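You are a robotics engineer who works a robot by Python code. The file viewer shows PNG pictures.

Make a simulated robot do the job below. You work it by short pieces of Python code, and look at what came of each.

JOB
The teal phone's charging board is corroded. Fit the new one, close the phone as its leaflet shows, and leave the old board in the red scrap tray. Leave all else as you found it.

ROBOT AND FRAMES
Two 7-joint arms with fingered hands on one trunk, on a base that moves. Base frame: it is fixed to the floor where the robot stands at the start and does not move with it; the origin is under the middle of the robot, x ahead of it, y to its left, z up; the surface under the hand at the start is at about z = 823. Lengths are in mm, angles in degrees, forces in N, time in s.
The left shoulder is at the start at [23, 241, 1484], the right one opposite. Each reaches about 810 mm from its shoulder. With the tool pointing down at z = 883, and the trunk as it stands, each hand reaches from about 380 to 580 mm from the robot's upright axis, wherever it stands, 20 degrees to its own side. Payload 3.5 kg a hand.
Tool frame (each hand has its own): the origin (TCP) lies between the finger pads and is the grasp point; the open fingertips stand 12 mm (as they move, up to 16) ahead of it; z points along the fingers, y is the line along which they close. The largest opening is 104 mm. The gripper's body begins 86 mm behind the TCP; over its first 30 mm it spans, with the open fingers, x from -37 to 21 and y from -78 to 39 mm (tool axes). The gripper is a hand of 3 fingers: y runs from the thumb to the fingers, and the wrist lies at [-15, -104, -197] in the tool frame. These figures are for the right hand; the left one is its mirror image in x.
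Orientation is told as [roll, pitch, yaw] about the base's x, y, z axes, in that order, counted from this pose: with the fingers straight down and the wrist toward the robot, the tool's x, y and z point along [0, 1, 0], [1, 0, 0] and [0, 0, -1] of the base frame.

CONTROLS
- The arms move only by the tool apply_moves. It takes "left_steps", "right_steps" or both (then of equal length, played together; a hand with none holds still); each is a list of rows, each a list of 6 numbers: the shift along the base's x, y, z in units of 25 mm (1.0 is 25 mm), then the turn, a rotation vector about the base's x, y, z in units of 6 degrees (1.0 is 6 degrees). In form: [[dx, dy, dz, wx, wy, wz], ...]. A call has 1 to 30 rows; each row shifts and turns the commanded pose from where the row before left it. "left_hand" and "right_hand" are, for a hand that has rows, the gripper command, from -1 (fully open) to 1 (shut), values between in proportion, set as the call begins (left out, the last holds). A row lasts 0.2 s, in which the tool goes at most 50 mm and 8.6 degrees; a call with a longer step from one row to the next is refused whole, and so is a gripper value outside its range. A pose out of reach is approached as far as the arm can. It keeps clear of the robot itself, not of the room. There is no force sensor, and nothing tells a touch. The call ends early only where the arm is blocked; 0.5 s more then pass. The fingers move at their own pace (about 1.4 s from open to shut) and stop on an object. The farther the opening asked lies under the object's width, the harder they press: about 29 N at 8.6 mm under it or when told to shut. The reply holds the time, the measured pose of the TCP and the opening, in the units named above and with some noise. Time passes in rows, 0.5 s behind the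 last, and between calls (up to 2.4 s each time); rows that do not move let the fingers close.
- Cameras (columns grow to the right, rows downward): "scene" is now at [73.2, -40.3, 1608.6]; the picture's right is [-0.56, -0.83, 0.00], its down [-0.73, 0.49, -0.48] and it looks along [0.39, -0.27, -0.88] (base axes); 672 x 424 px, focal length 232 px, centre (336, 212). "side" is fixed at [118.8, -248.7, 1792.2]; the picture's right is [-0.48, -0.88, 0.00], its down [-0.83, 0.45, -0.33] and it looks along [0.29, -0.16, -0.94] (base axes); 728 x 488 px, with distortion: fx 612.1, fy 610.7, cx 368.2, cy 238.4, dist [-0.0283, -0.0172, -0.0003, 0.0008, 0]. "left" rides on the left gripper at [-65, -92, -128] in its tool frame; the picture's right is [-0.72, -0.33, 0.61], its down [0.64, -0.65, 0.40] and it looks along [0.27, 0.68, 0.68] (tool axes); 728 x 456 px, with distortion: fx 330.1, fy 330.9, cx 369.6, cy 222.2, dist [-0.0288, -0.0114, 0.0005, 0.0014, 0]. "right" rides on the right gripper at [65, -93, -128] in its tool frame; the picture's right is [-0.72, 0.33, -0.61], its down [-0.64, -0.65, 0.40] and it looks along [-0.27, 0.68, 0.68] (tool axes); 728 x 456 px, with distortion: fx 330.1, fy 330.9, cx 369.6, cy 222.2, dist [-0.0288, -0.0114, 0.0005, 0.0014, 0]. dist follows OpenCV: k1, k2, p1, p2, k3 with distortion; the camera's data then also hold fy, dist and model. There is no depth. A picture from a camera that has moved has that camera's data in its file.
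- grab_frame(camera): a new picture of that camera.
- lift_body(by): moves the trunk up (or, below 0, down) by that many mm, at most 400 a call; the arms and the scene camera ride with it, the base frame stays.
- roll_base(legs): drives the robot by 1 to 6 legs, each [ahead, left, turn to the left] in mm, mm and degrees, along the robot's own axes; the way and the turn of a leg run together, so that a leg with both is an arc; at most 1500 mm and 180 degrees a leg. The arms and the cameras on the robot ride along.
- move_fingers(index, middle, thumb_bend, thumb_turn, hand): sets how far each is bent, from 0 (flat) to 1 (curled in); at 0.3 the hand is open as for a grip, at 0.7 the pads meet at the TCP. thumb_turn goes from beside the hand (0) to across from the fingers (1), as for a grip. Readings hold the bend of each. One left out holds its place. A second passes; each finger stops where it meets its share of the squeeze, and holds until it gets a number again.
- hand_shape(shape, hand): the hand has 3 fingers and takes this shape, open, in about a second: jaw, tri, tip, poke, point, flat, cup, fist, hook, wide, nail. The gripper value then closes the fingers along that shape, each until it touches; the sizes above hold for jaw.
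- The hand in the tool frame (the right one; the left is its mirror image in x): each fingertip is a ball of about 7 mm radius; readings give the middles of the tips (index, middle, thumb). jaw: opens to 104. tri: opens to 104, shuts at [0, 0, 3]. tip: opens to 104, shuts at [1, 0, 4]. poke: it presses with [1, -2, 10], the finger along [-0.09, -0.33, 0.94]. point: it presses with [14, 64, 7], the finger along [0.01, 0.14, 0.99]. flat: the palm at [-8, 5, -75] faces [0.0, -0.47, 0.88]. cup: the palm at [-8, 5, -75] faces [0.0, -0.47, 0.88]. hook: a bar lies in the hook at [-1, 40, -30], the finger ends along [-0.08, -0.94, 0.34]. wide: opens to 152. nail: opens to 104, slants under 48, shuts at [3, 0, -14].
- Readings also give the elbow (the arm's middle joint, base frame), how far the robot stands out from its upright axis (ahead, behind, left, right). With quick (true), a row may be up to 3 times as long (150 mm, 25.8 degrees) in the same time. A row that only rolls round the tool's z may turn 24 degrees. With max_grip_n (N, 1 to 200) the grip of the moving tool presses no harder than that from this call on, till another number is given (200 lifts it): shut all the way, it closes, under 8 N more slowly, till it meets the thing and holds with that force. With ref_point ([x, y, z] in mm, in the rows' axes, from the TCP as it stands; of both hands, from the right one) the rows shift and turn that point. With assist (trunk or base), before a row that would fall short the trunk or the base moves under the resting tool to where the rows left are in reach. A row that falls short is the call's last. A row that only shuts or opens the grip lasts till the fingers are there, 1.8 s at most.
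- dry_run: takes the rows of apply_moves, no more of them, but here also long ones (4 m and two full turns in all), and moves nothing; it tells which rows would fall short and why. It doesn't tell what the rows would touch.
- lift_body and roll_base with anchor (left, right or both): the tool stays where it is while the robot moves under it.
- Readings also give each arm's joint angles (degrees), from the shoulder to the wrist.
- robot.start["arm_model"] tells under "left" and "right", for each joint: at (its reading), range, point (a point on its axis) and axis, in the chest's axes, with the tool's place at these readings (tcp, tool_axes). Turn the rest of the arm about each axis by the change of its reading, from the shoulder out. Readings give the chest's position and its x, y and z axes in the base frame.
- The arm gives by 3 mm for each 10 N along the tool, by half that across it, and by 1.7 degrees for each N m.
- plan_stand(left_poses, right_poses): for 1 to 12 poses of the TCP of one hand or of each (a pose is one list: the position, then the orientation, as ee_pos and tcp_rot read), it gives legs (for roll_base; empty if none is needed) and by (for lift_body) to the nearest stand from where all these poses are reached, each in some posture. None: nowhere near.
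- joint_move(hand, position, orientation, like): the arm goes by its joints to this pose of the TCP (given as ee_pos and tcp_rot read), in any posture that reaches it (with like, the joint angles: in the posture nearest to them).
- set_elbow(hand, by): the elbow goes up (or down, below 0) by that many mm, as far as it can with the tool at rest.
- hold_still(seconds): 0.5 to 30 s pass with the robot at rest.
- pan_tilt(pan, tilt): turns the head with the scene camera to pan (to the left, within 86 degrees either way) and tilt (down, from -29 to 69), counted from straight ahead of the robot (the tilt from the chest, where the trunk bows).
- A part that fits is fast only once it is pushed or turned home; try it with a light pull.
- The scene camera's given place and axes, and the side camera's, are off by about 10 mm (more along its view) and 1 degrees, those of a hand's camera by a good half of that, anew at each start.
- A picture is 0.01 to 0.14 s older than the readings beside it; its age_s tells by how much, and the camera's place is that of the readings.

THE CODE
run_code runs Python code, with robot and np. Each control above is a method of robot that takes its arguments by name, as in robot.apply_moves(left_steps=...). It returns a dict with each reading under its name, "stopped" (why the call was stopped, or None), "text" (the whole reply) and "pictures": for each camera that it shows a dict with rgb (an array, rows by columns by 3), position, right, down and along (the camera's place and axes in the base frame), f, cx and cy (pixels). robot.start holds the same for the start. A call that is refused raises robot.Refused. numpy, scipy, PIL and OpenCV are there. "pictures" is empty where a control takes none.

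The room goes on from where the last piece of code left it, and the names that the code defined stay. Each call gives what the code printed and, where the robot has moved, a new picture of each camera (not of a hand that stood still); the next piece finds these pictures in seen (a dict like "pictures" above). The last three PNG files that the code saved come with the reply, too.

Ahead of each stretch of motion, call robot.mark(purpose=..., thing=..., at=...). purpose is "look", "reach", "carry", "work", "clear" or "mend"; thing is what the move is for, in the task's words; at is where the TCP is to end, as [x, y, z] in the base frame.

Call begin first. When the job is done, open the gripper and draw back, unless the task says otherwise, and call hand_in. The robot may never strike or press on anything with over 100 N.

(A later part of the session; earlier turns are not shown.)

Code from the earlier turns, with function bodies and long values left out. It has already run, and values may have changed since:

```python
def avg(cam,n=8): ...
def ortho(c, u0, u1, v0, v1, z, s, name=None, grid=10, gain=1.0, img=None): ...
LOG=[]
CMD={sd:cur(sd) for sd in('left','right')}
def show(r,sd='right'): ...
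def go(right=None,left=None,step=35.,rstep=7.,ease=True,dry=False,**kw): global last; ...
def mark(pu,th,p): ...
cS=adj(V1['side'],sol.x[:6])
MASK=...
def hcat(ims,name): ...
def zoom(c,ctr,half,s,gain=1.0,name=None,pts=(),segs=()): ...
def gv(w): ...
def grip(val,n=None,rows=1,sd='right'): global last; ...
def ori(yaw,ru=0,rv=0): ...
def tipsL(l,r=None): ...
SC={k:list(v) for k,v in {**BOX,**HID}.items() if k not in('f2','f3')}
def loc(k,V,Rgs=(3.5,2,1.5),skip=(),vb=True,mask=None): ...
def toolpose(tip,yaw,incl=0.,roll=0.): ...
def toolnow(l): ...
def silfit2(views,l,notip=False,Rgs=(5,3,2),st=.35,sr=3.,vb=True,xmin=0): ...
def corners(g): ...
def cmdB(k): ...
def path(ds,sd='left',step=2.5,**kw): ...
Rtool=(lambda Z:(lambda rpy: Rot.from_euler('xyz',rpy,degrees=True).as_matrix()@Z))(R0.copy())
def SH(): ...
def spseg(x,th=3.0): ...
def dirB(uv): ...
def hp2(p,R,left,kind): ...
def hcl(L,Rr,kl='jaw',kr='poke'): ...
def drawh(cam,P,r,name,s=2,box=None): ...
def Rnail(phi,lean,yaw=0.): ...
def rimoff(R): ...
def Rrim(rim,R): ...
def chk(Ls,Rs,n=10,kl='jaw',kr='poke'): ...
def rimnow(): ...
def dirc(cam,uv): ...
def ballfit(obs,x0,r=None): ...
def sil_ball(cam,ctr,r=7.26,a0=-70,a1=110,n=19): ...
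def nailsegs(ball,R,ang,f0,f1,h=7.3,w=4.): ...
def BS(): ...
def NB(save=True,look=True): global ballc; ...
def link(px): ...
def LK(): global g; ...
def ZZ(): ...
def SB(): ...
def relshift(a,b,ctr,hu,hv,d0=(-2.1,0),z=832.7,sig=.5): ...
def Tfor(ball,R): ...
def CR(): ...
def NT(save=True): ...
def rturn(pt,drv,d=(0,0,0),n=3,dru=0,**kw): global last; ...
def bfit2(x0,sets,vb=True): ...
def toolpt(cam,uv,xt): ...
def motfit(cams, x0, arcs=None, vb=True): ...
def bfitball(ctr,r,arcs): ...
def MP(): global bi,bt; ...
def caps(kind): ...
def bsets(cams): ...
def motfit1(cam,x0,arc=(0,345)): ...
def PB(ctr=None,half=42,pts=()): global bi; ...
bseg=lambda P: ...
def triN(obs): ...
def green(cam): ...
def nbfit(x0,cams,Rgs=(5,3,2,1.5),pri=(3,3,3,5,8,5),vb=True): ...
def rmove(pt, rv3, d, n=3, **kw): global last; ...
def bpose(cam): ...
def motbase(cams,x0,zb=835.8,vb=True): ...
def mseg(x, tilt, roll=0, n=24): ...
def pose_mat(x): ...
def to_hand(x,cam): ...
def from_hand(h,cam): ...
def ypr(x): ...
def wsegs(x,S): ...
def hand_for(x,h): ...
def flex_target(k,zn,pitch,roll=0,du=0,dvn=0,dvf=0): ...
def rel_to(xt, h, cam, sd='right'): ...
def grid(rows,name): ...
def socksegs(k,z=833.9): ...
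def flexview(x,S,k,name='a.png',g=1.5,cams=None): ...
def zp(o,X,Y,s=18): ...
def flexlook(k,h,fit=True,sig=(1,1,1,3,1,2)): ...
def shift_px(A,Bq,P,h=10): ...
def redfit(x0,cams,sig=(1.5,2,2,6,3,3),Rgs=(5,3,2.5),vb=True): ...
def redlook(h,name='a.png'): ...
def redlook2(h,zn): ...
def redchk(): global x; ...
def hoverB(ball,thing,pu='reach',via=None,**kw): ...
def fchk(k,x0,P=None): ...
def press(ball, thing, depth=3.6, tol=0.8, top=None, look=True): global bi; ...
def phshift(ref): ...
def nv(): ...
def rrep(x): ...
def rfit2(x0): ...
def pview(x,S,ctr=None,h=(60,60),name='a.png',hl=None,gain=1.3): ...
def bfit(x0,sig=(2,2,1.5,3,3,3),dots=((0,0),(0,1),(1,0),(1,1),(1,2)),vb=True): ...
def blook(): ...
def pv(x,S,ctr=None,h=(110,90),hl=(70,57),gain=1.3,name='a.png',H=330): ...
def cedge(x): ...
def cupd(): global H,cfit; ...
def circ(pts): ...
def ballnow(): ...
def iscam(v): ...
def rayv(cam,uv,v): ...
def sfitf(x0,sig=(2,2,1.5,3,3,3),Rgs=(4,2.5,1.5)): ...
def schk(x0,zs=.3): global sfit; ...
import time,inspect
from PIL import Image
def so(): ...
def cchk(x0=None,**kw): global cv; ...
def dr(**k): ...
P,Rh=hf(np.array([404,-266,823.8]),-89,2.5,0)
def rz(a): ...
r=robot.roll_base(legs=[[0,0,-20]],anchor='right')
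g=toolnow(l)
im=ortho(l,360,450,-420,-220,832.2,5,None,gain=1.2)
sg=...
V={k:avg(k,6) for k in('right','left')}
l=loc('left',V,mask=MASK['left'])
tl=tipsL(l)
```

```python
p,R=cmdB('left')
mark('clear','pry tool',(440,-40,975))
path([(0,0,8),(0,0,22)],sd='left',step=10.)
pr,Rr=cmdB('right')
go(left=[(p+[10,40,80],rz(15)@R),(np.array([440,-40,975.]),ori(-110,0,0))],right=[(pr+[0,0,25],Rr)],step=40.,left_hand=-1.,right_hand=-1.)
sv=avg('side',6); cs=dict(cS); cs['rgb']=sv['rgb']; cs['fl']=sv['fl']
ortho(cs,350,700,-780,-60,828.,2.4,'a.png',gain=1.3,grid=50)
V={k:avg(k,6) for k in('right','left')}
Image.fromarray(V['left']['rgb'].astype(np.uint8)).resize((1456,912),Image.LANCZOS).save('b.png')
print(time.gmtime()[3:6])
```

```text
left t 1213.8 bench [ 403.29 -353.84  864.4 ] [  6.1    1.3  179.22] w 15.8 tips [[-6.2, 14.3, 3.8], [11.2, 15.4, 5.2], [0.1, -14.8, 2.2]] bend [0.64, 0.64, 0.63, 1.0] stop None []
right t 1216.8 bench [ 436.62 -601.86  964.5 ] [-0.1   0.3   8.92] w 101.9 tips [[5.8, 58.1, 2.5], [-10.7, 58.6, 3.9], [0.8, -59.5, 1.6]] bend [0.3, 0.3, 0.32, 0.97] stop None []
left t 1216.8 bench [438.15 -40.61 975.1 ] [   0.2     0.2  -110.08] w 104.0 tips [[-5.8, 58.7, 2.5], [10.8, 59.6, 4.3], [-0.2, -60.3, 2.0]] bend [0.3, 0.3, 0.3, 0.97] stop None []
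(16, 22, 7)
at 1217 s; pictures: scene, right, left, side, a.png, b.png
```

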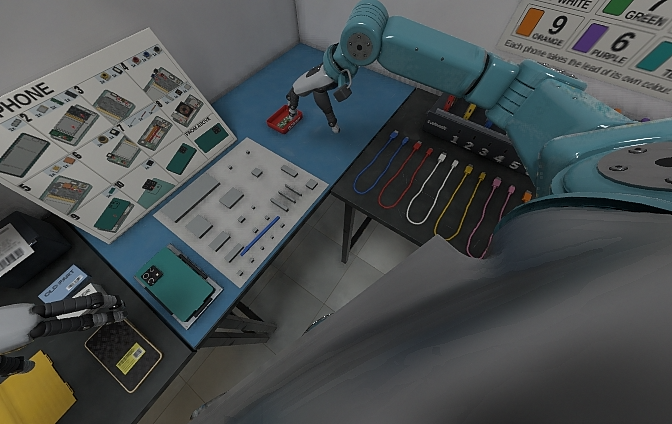

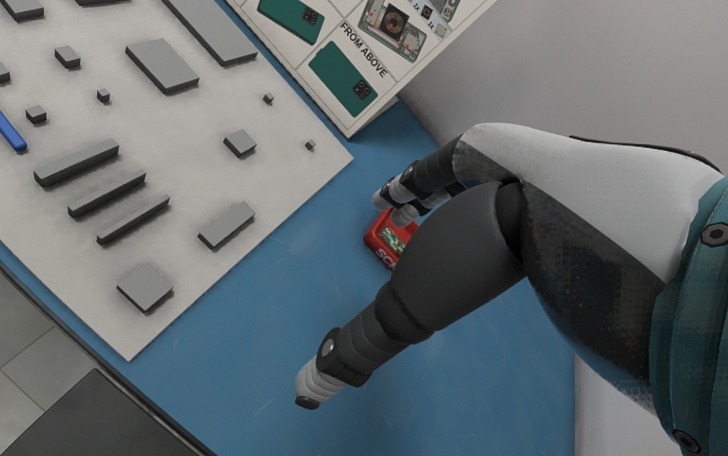

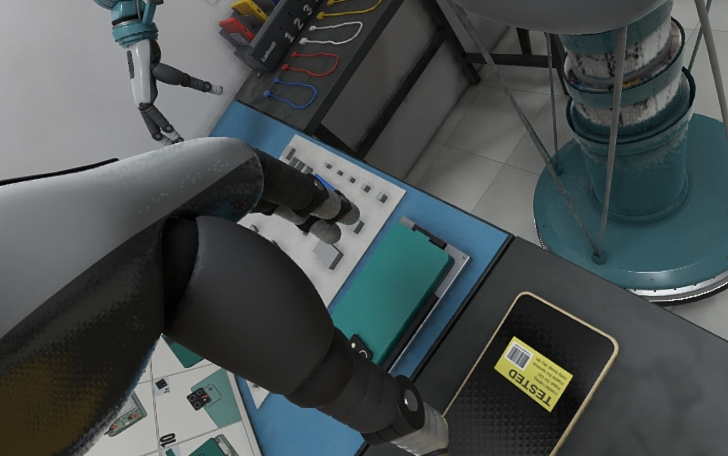

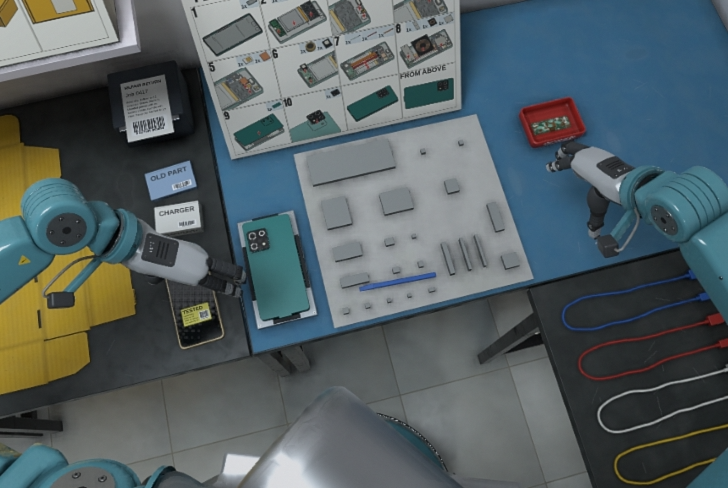

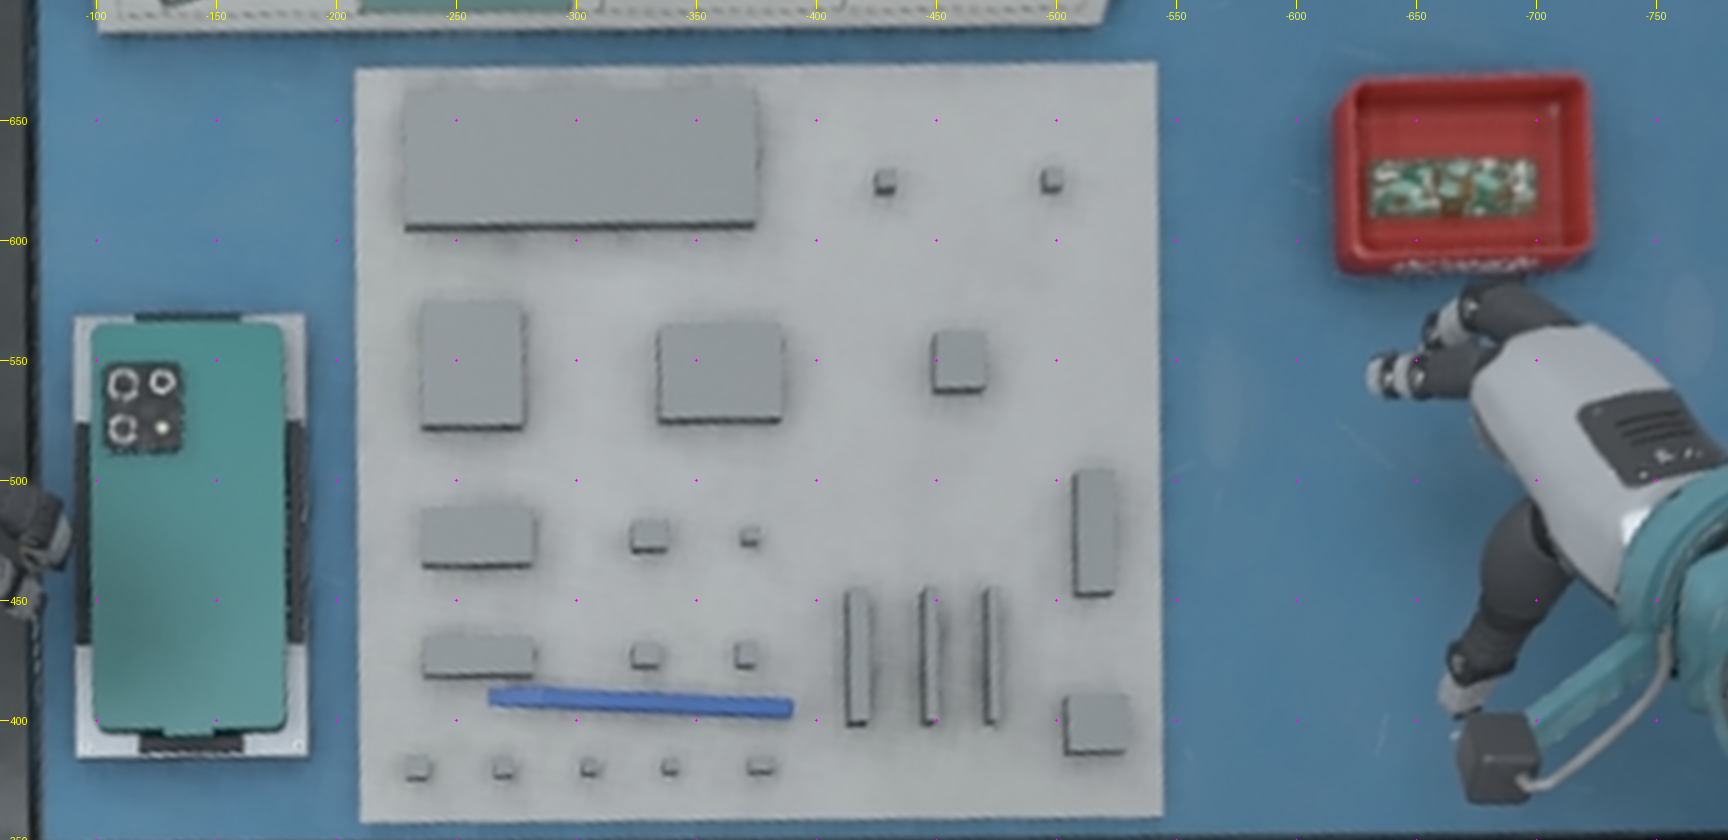

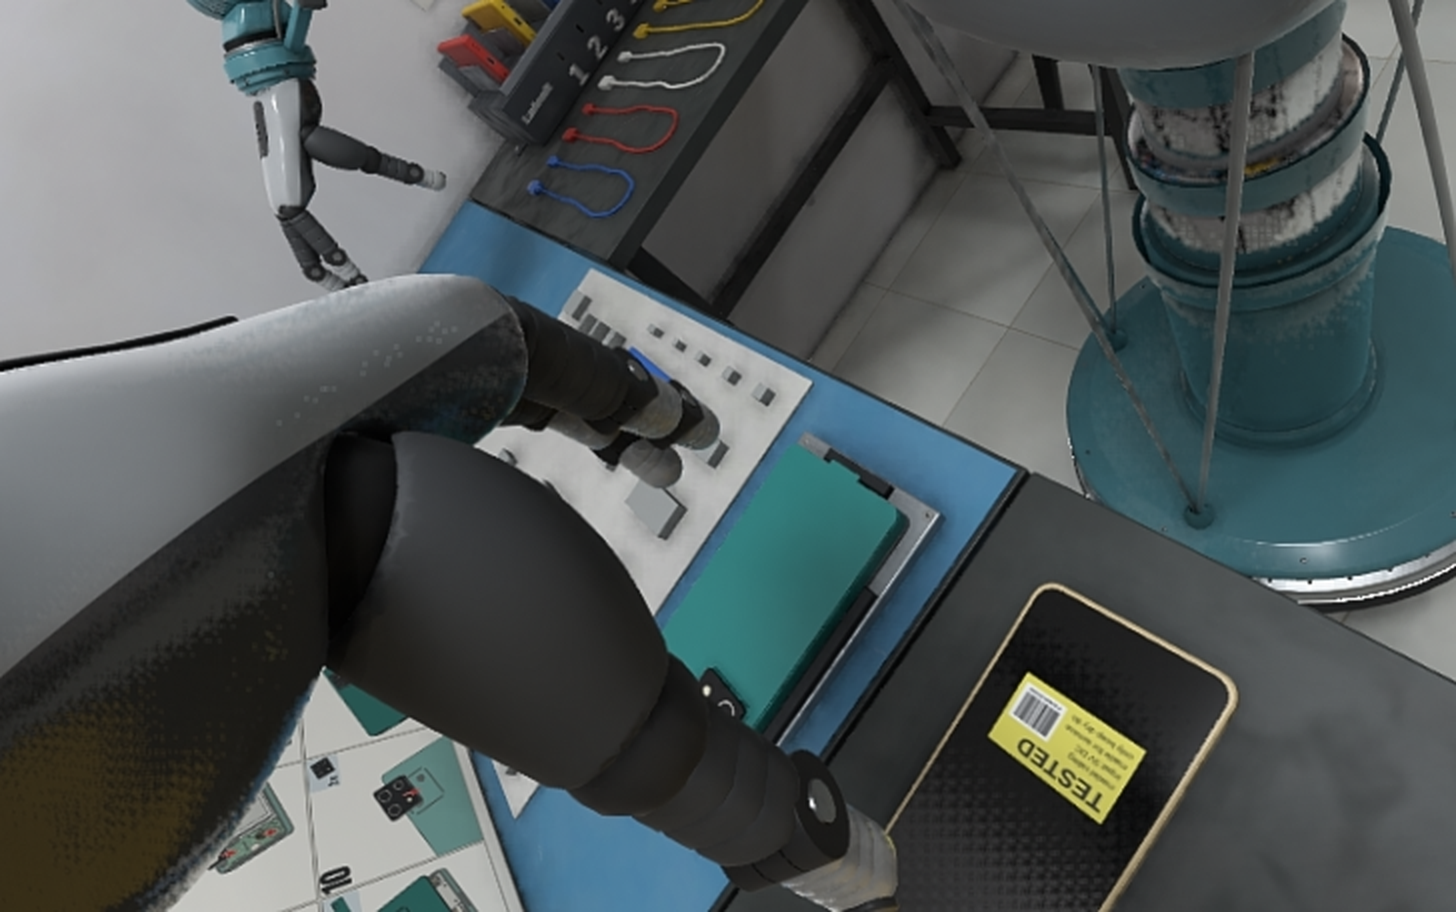

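```python
s0=robot.start['pictures']['side']['rgb']; s1=sv['rgb'].astype(np.uint8)
cr=lambda a,b,k:Image.fromarray(a).crop(b).resize(((b[2]-b[0])*k,(b[3]-b[1])*k),Image.LANCZOS)
hcat([Image.fromarray(s0),Image.fromarray(s1)],'a.png')
hcat([cr(s0,(340,255,450,310),8),cr(s1,(340,255,450,310),8)],'b.png')
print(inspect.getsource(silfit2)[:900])
for ro in (0,25,-25):
    x=toolpose(np.array([409.5,-267,823.]),-92,0,ro); print(ro,corners(x).round(1))
hcat([ortho(l,385,430,-330,-255,823.,10,None,gain=1.3)],'c.png')
```

```text
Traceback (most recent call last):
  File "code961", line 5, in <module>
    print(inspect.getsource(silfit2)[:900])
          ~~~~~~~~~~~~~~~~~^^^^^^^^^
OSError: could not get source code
at 1217 s; pictures: a.png, b.png
```

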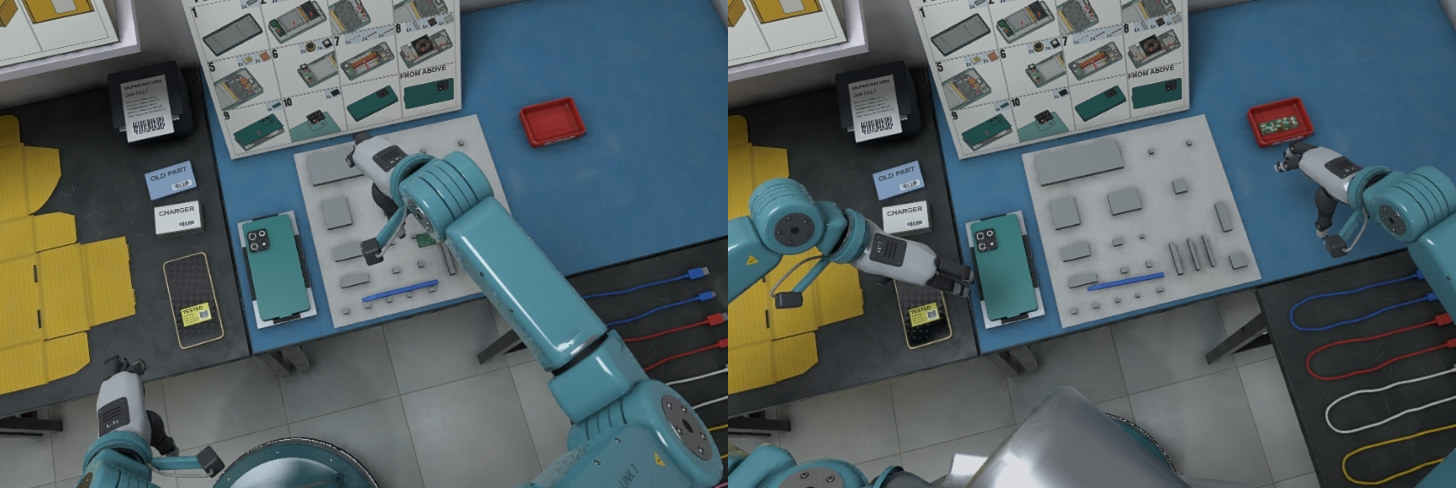

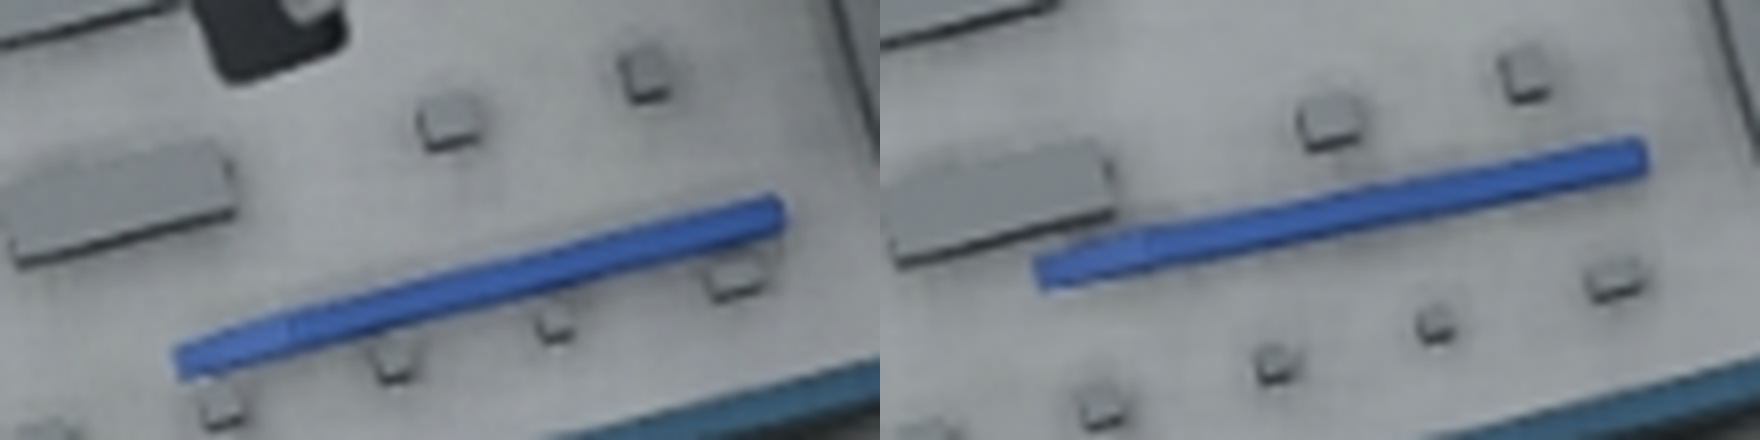

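Request:
hand_in()

```text
Handed in.
```

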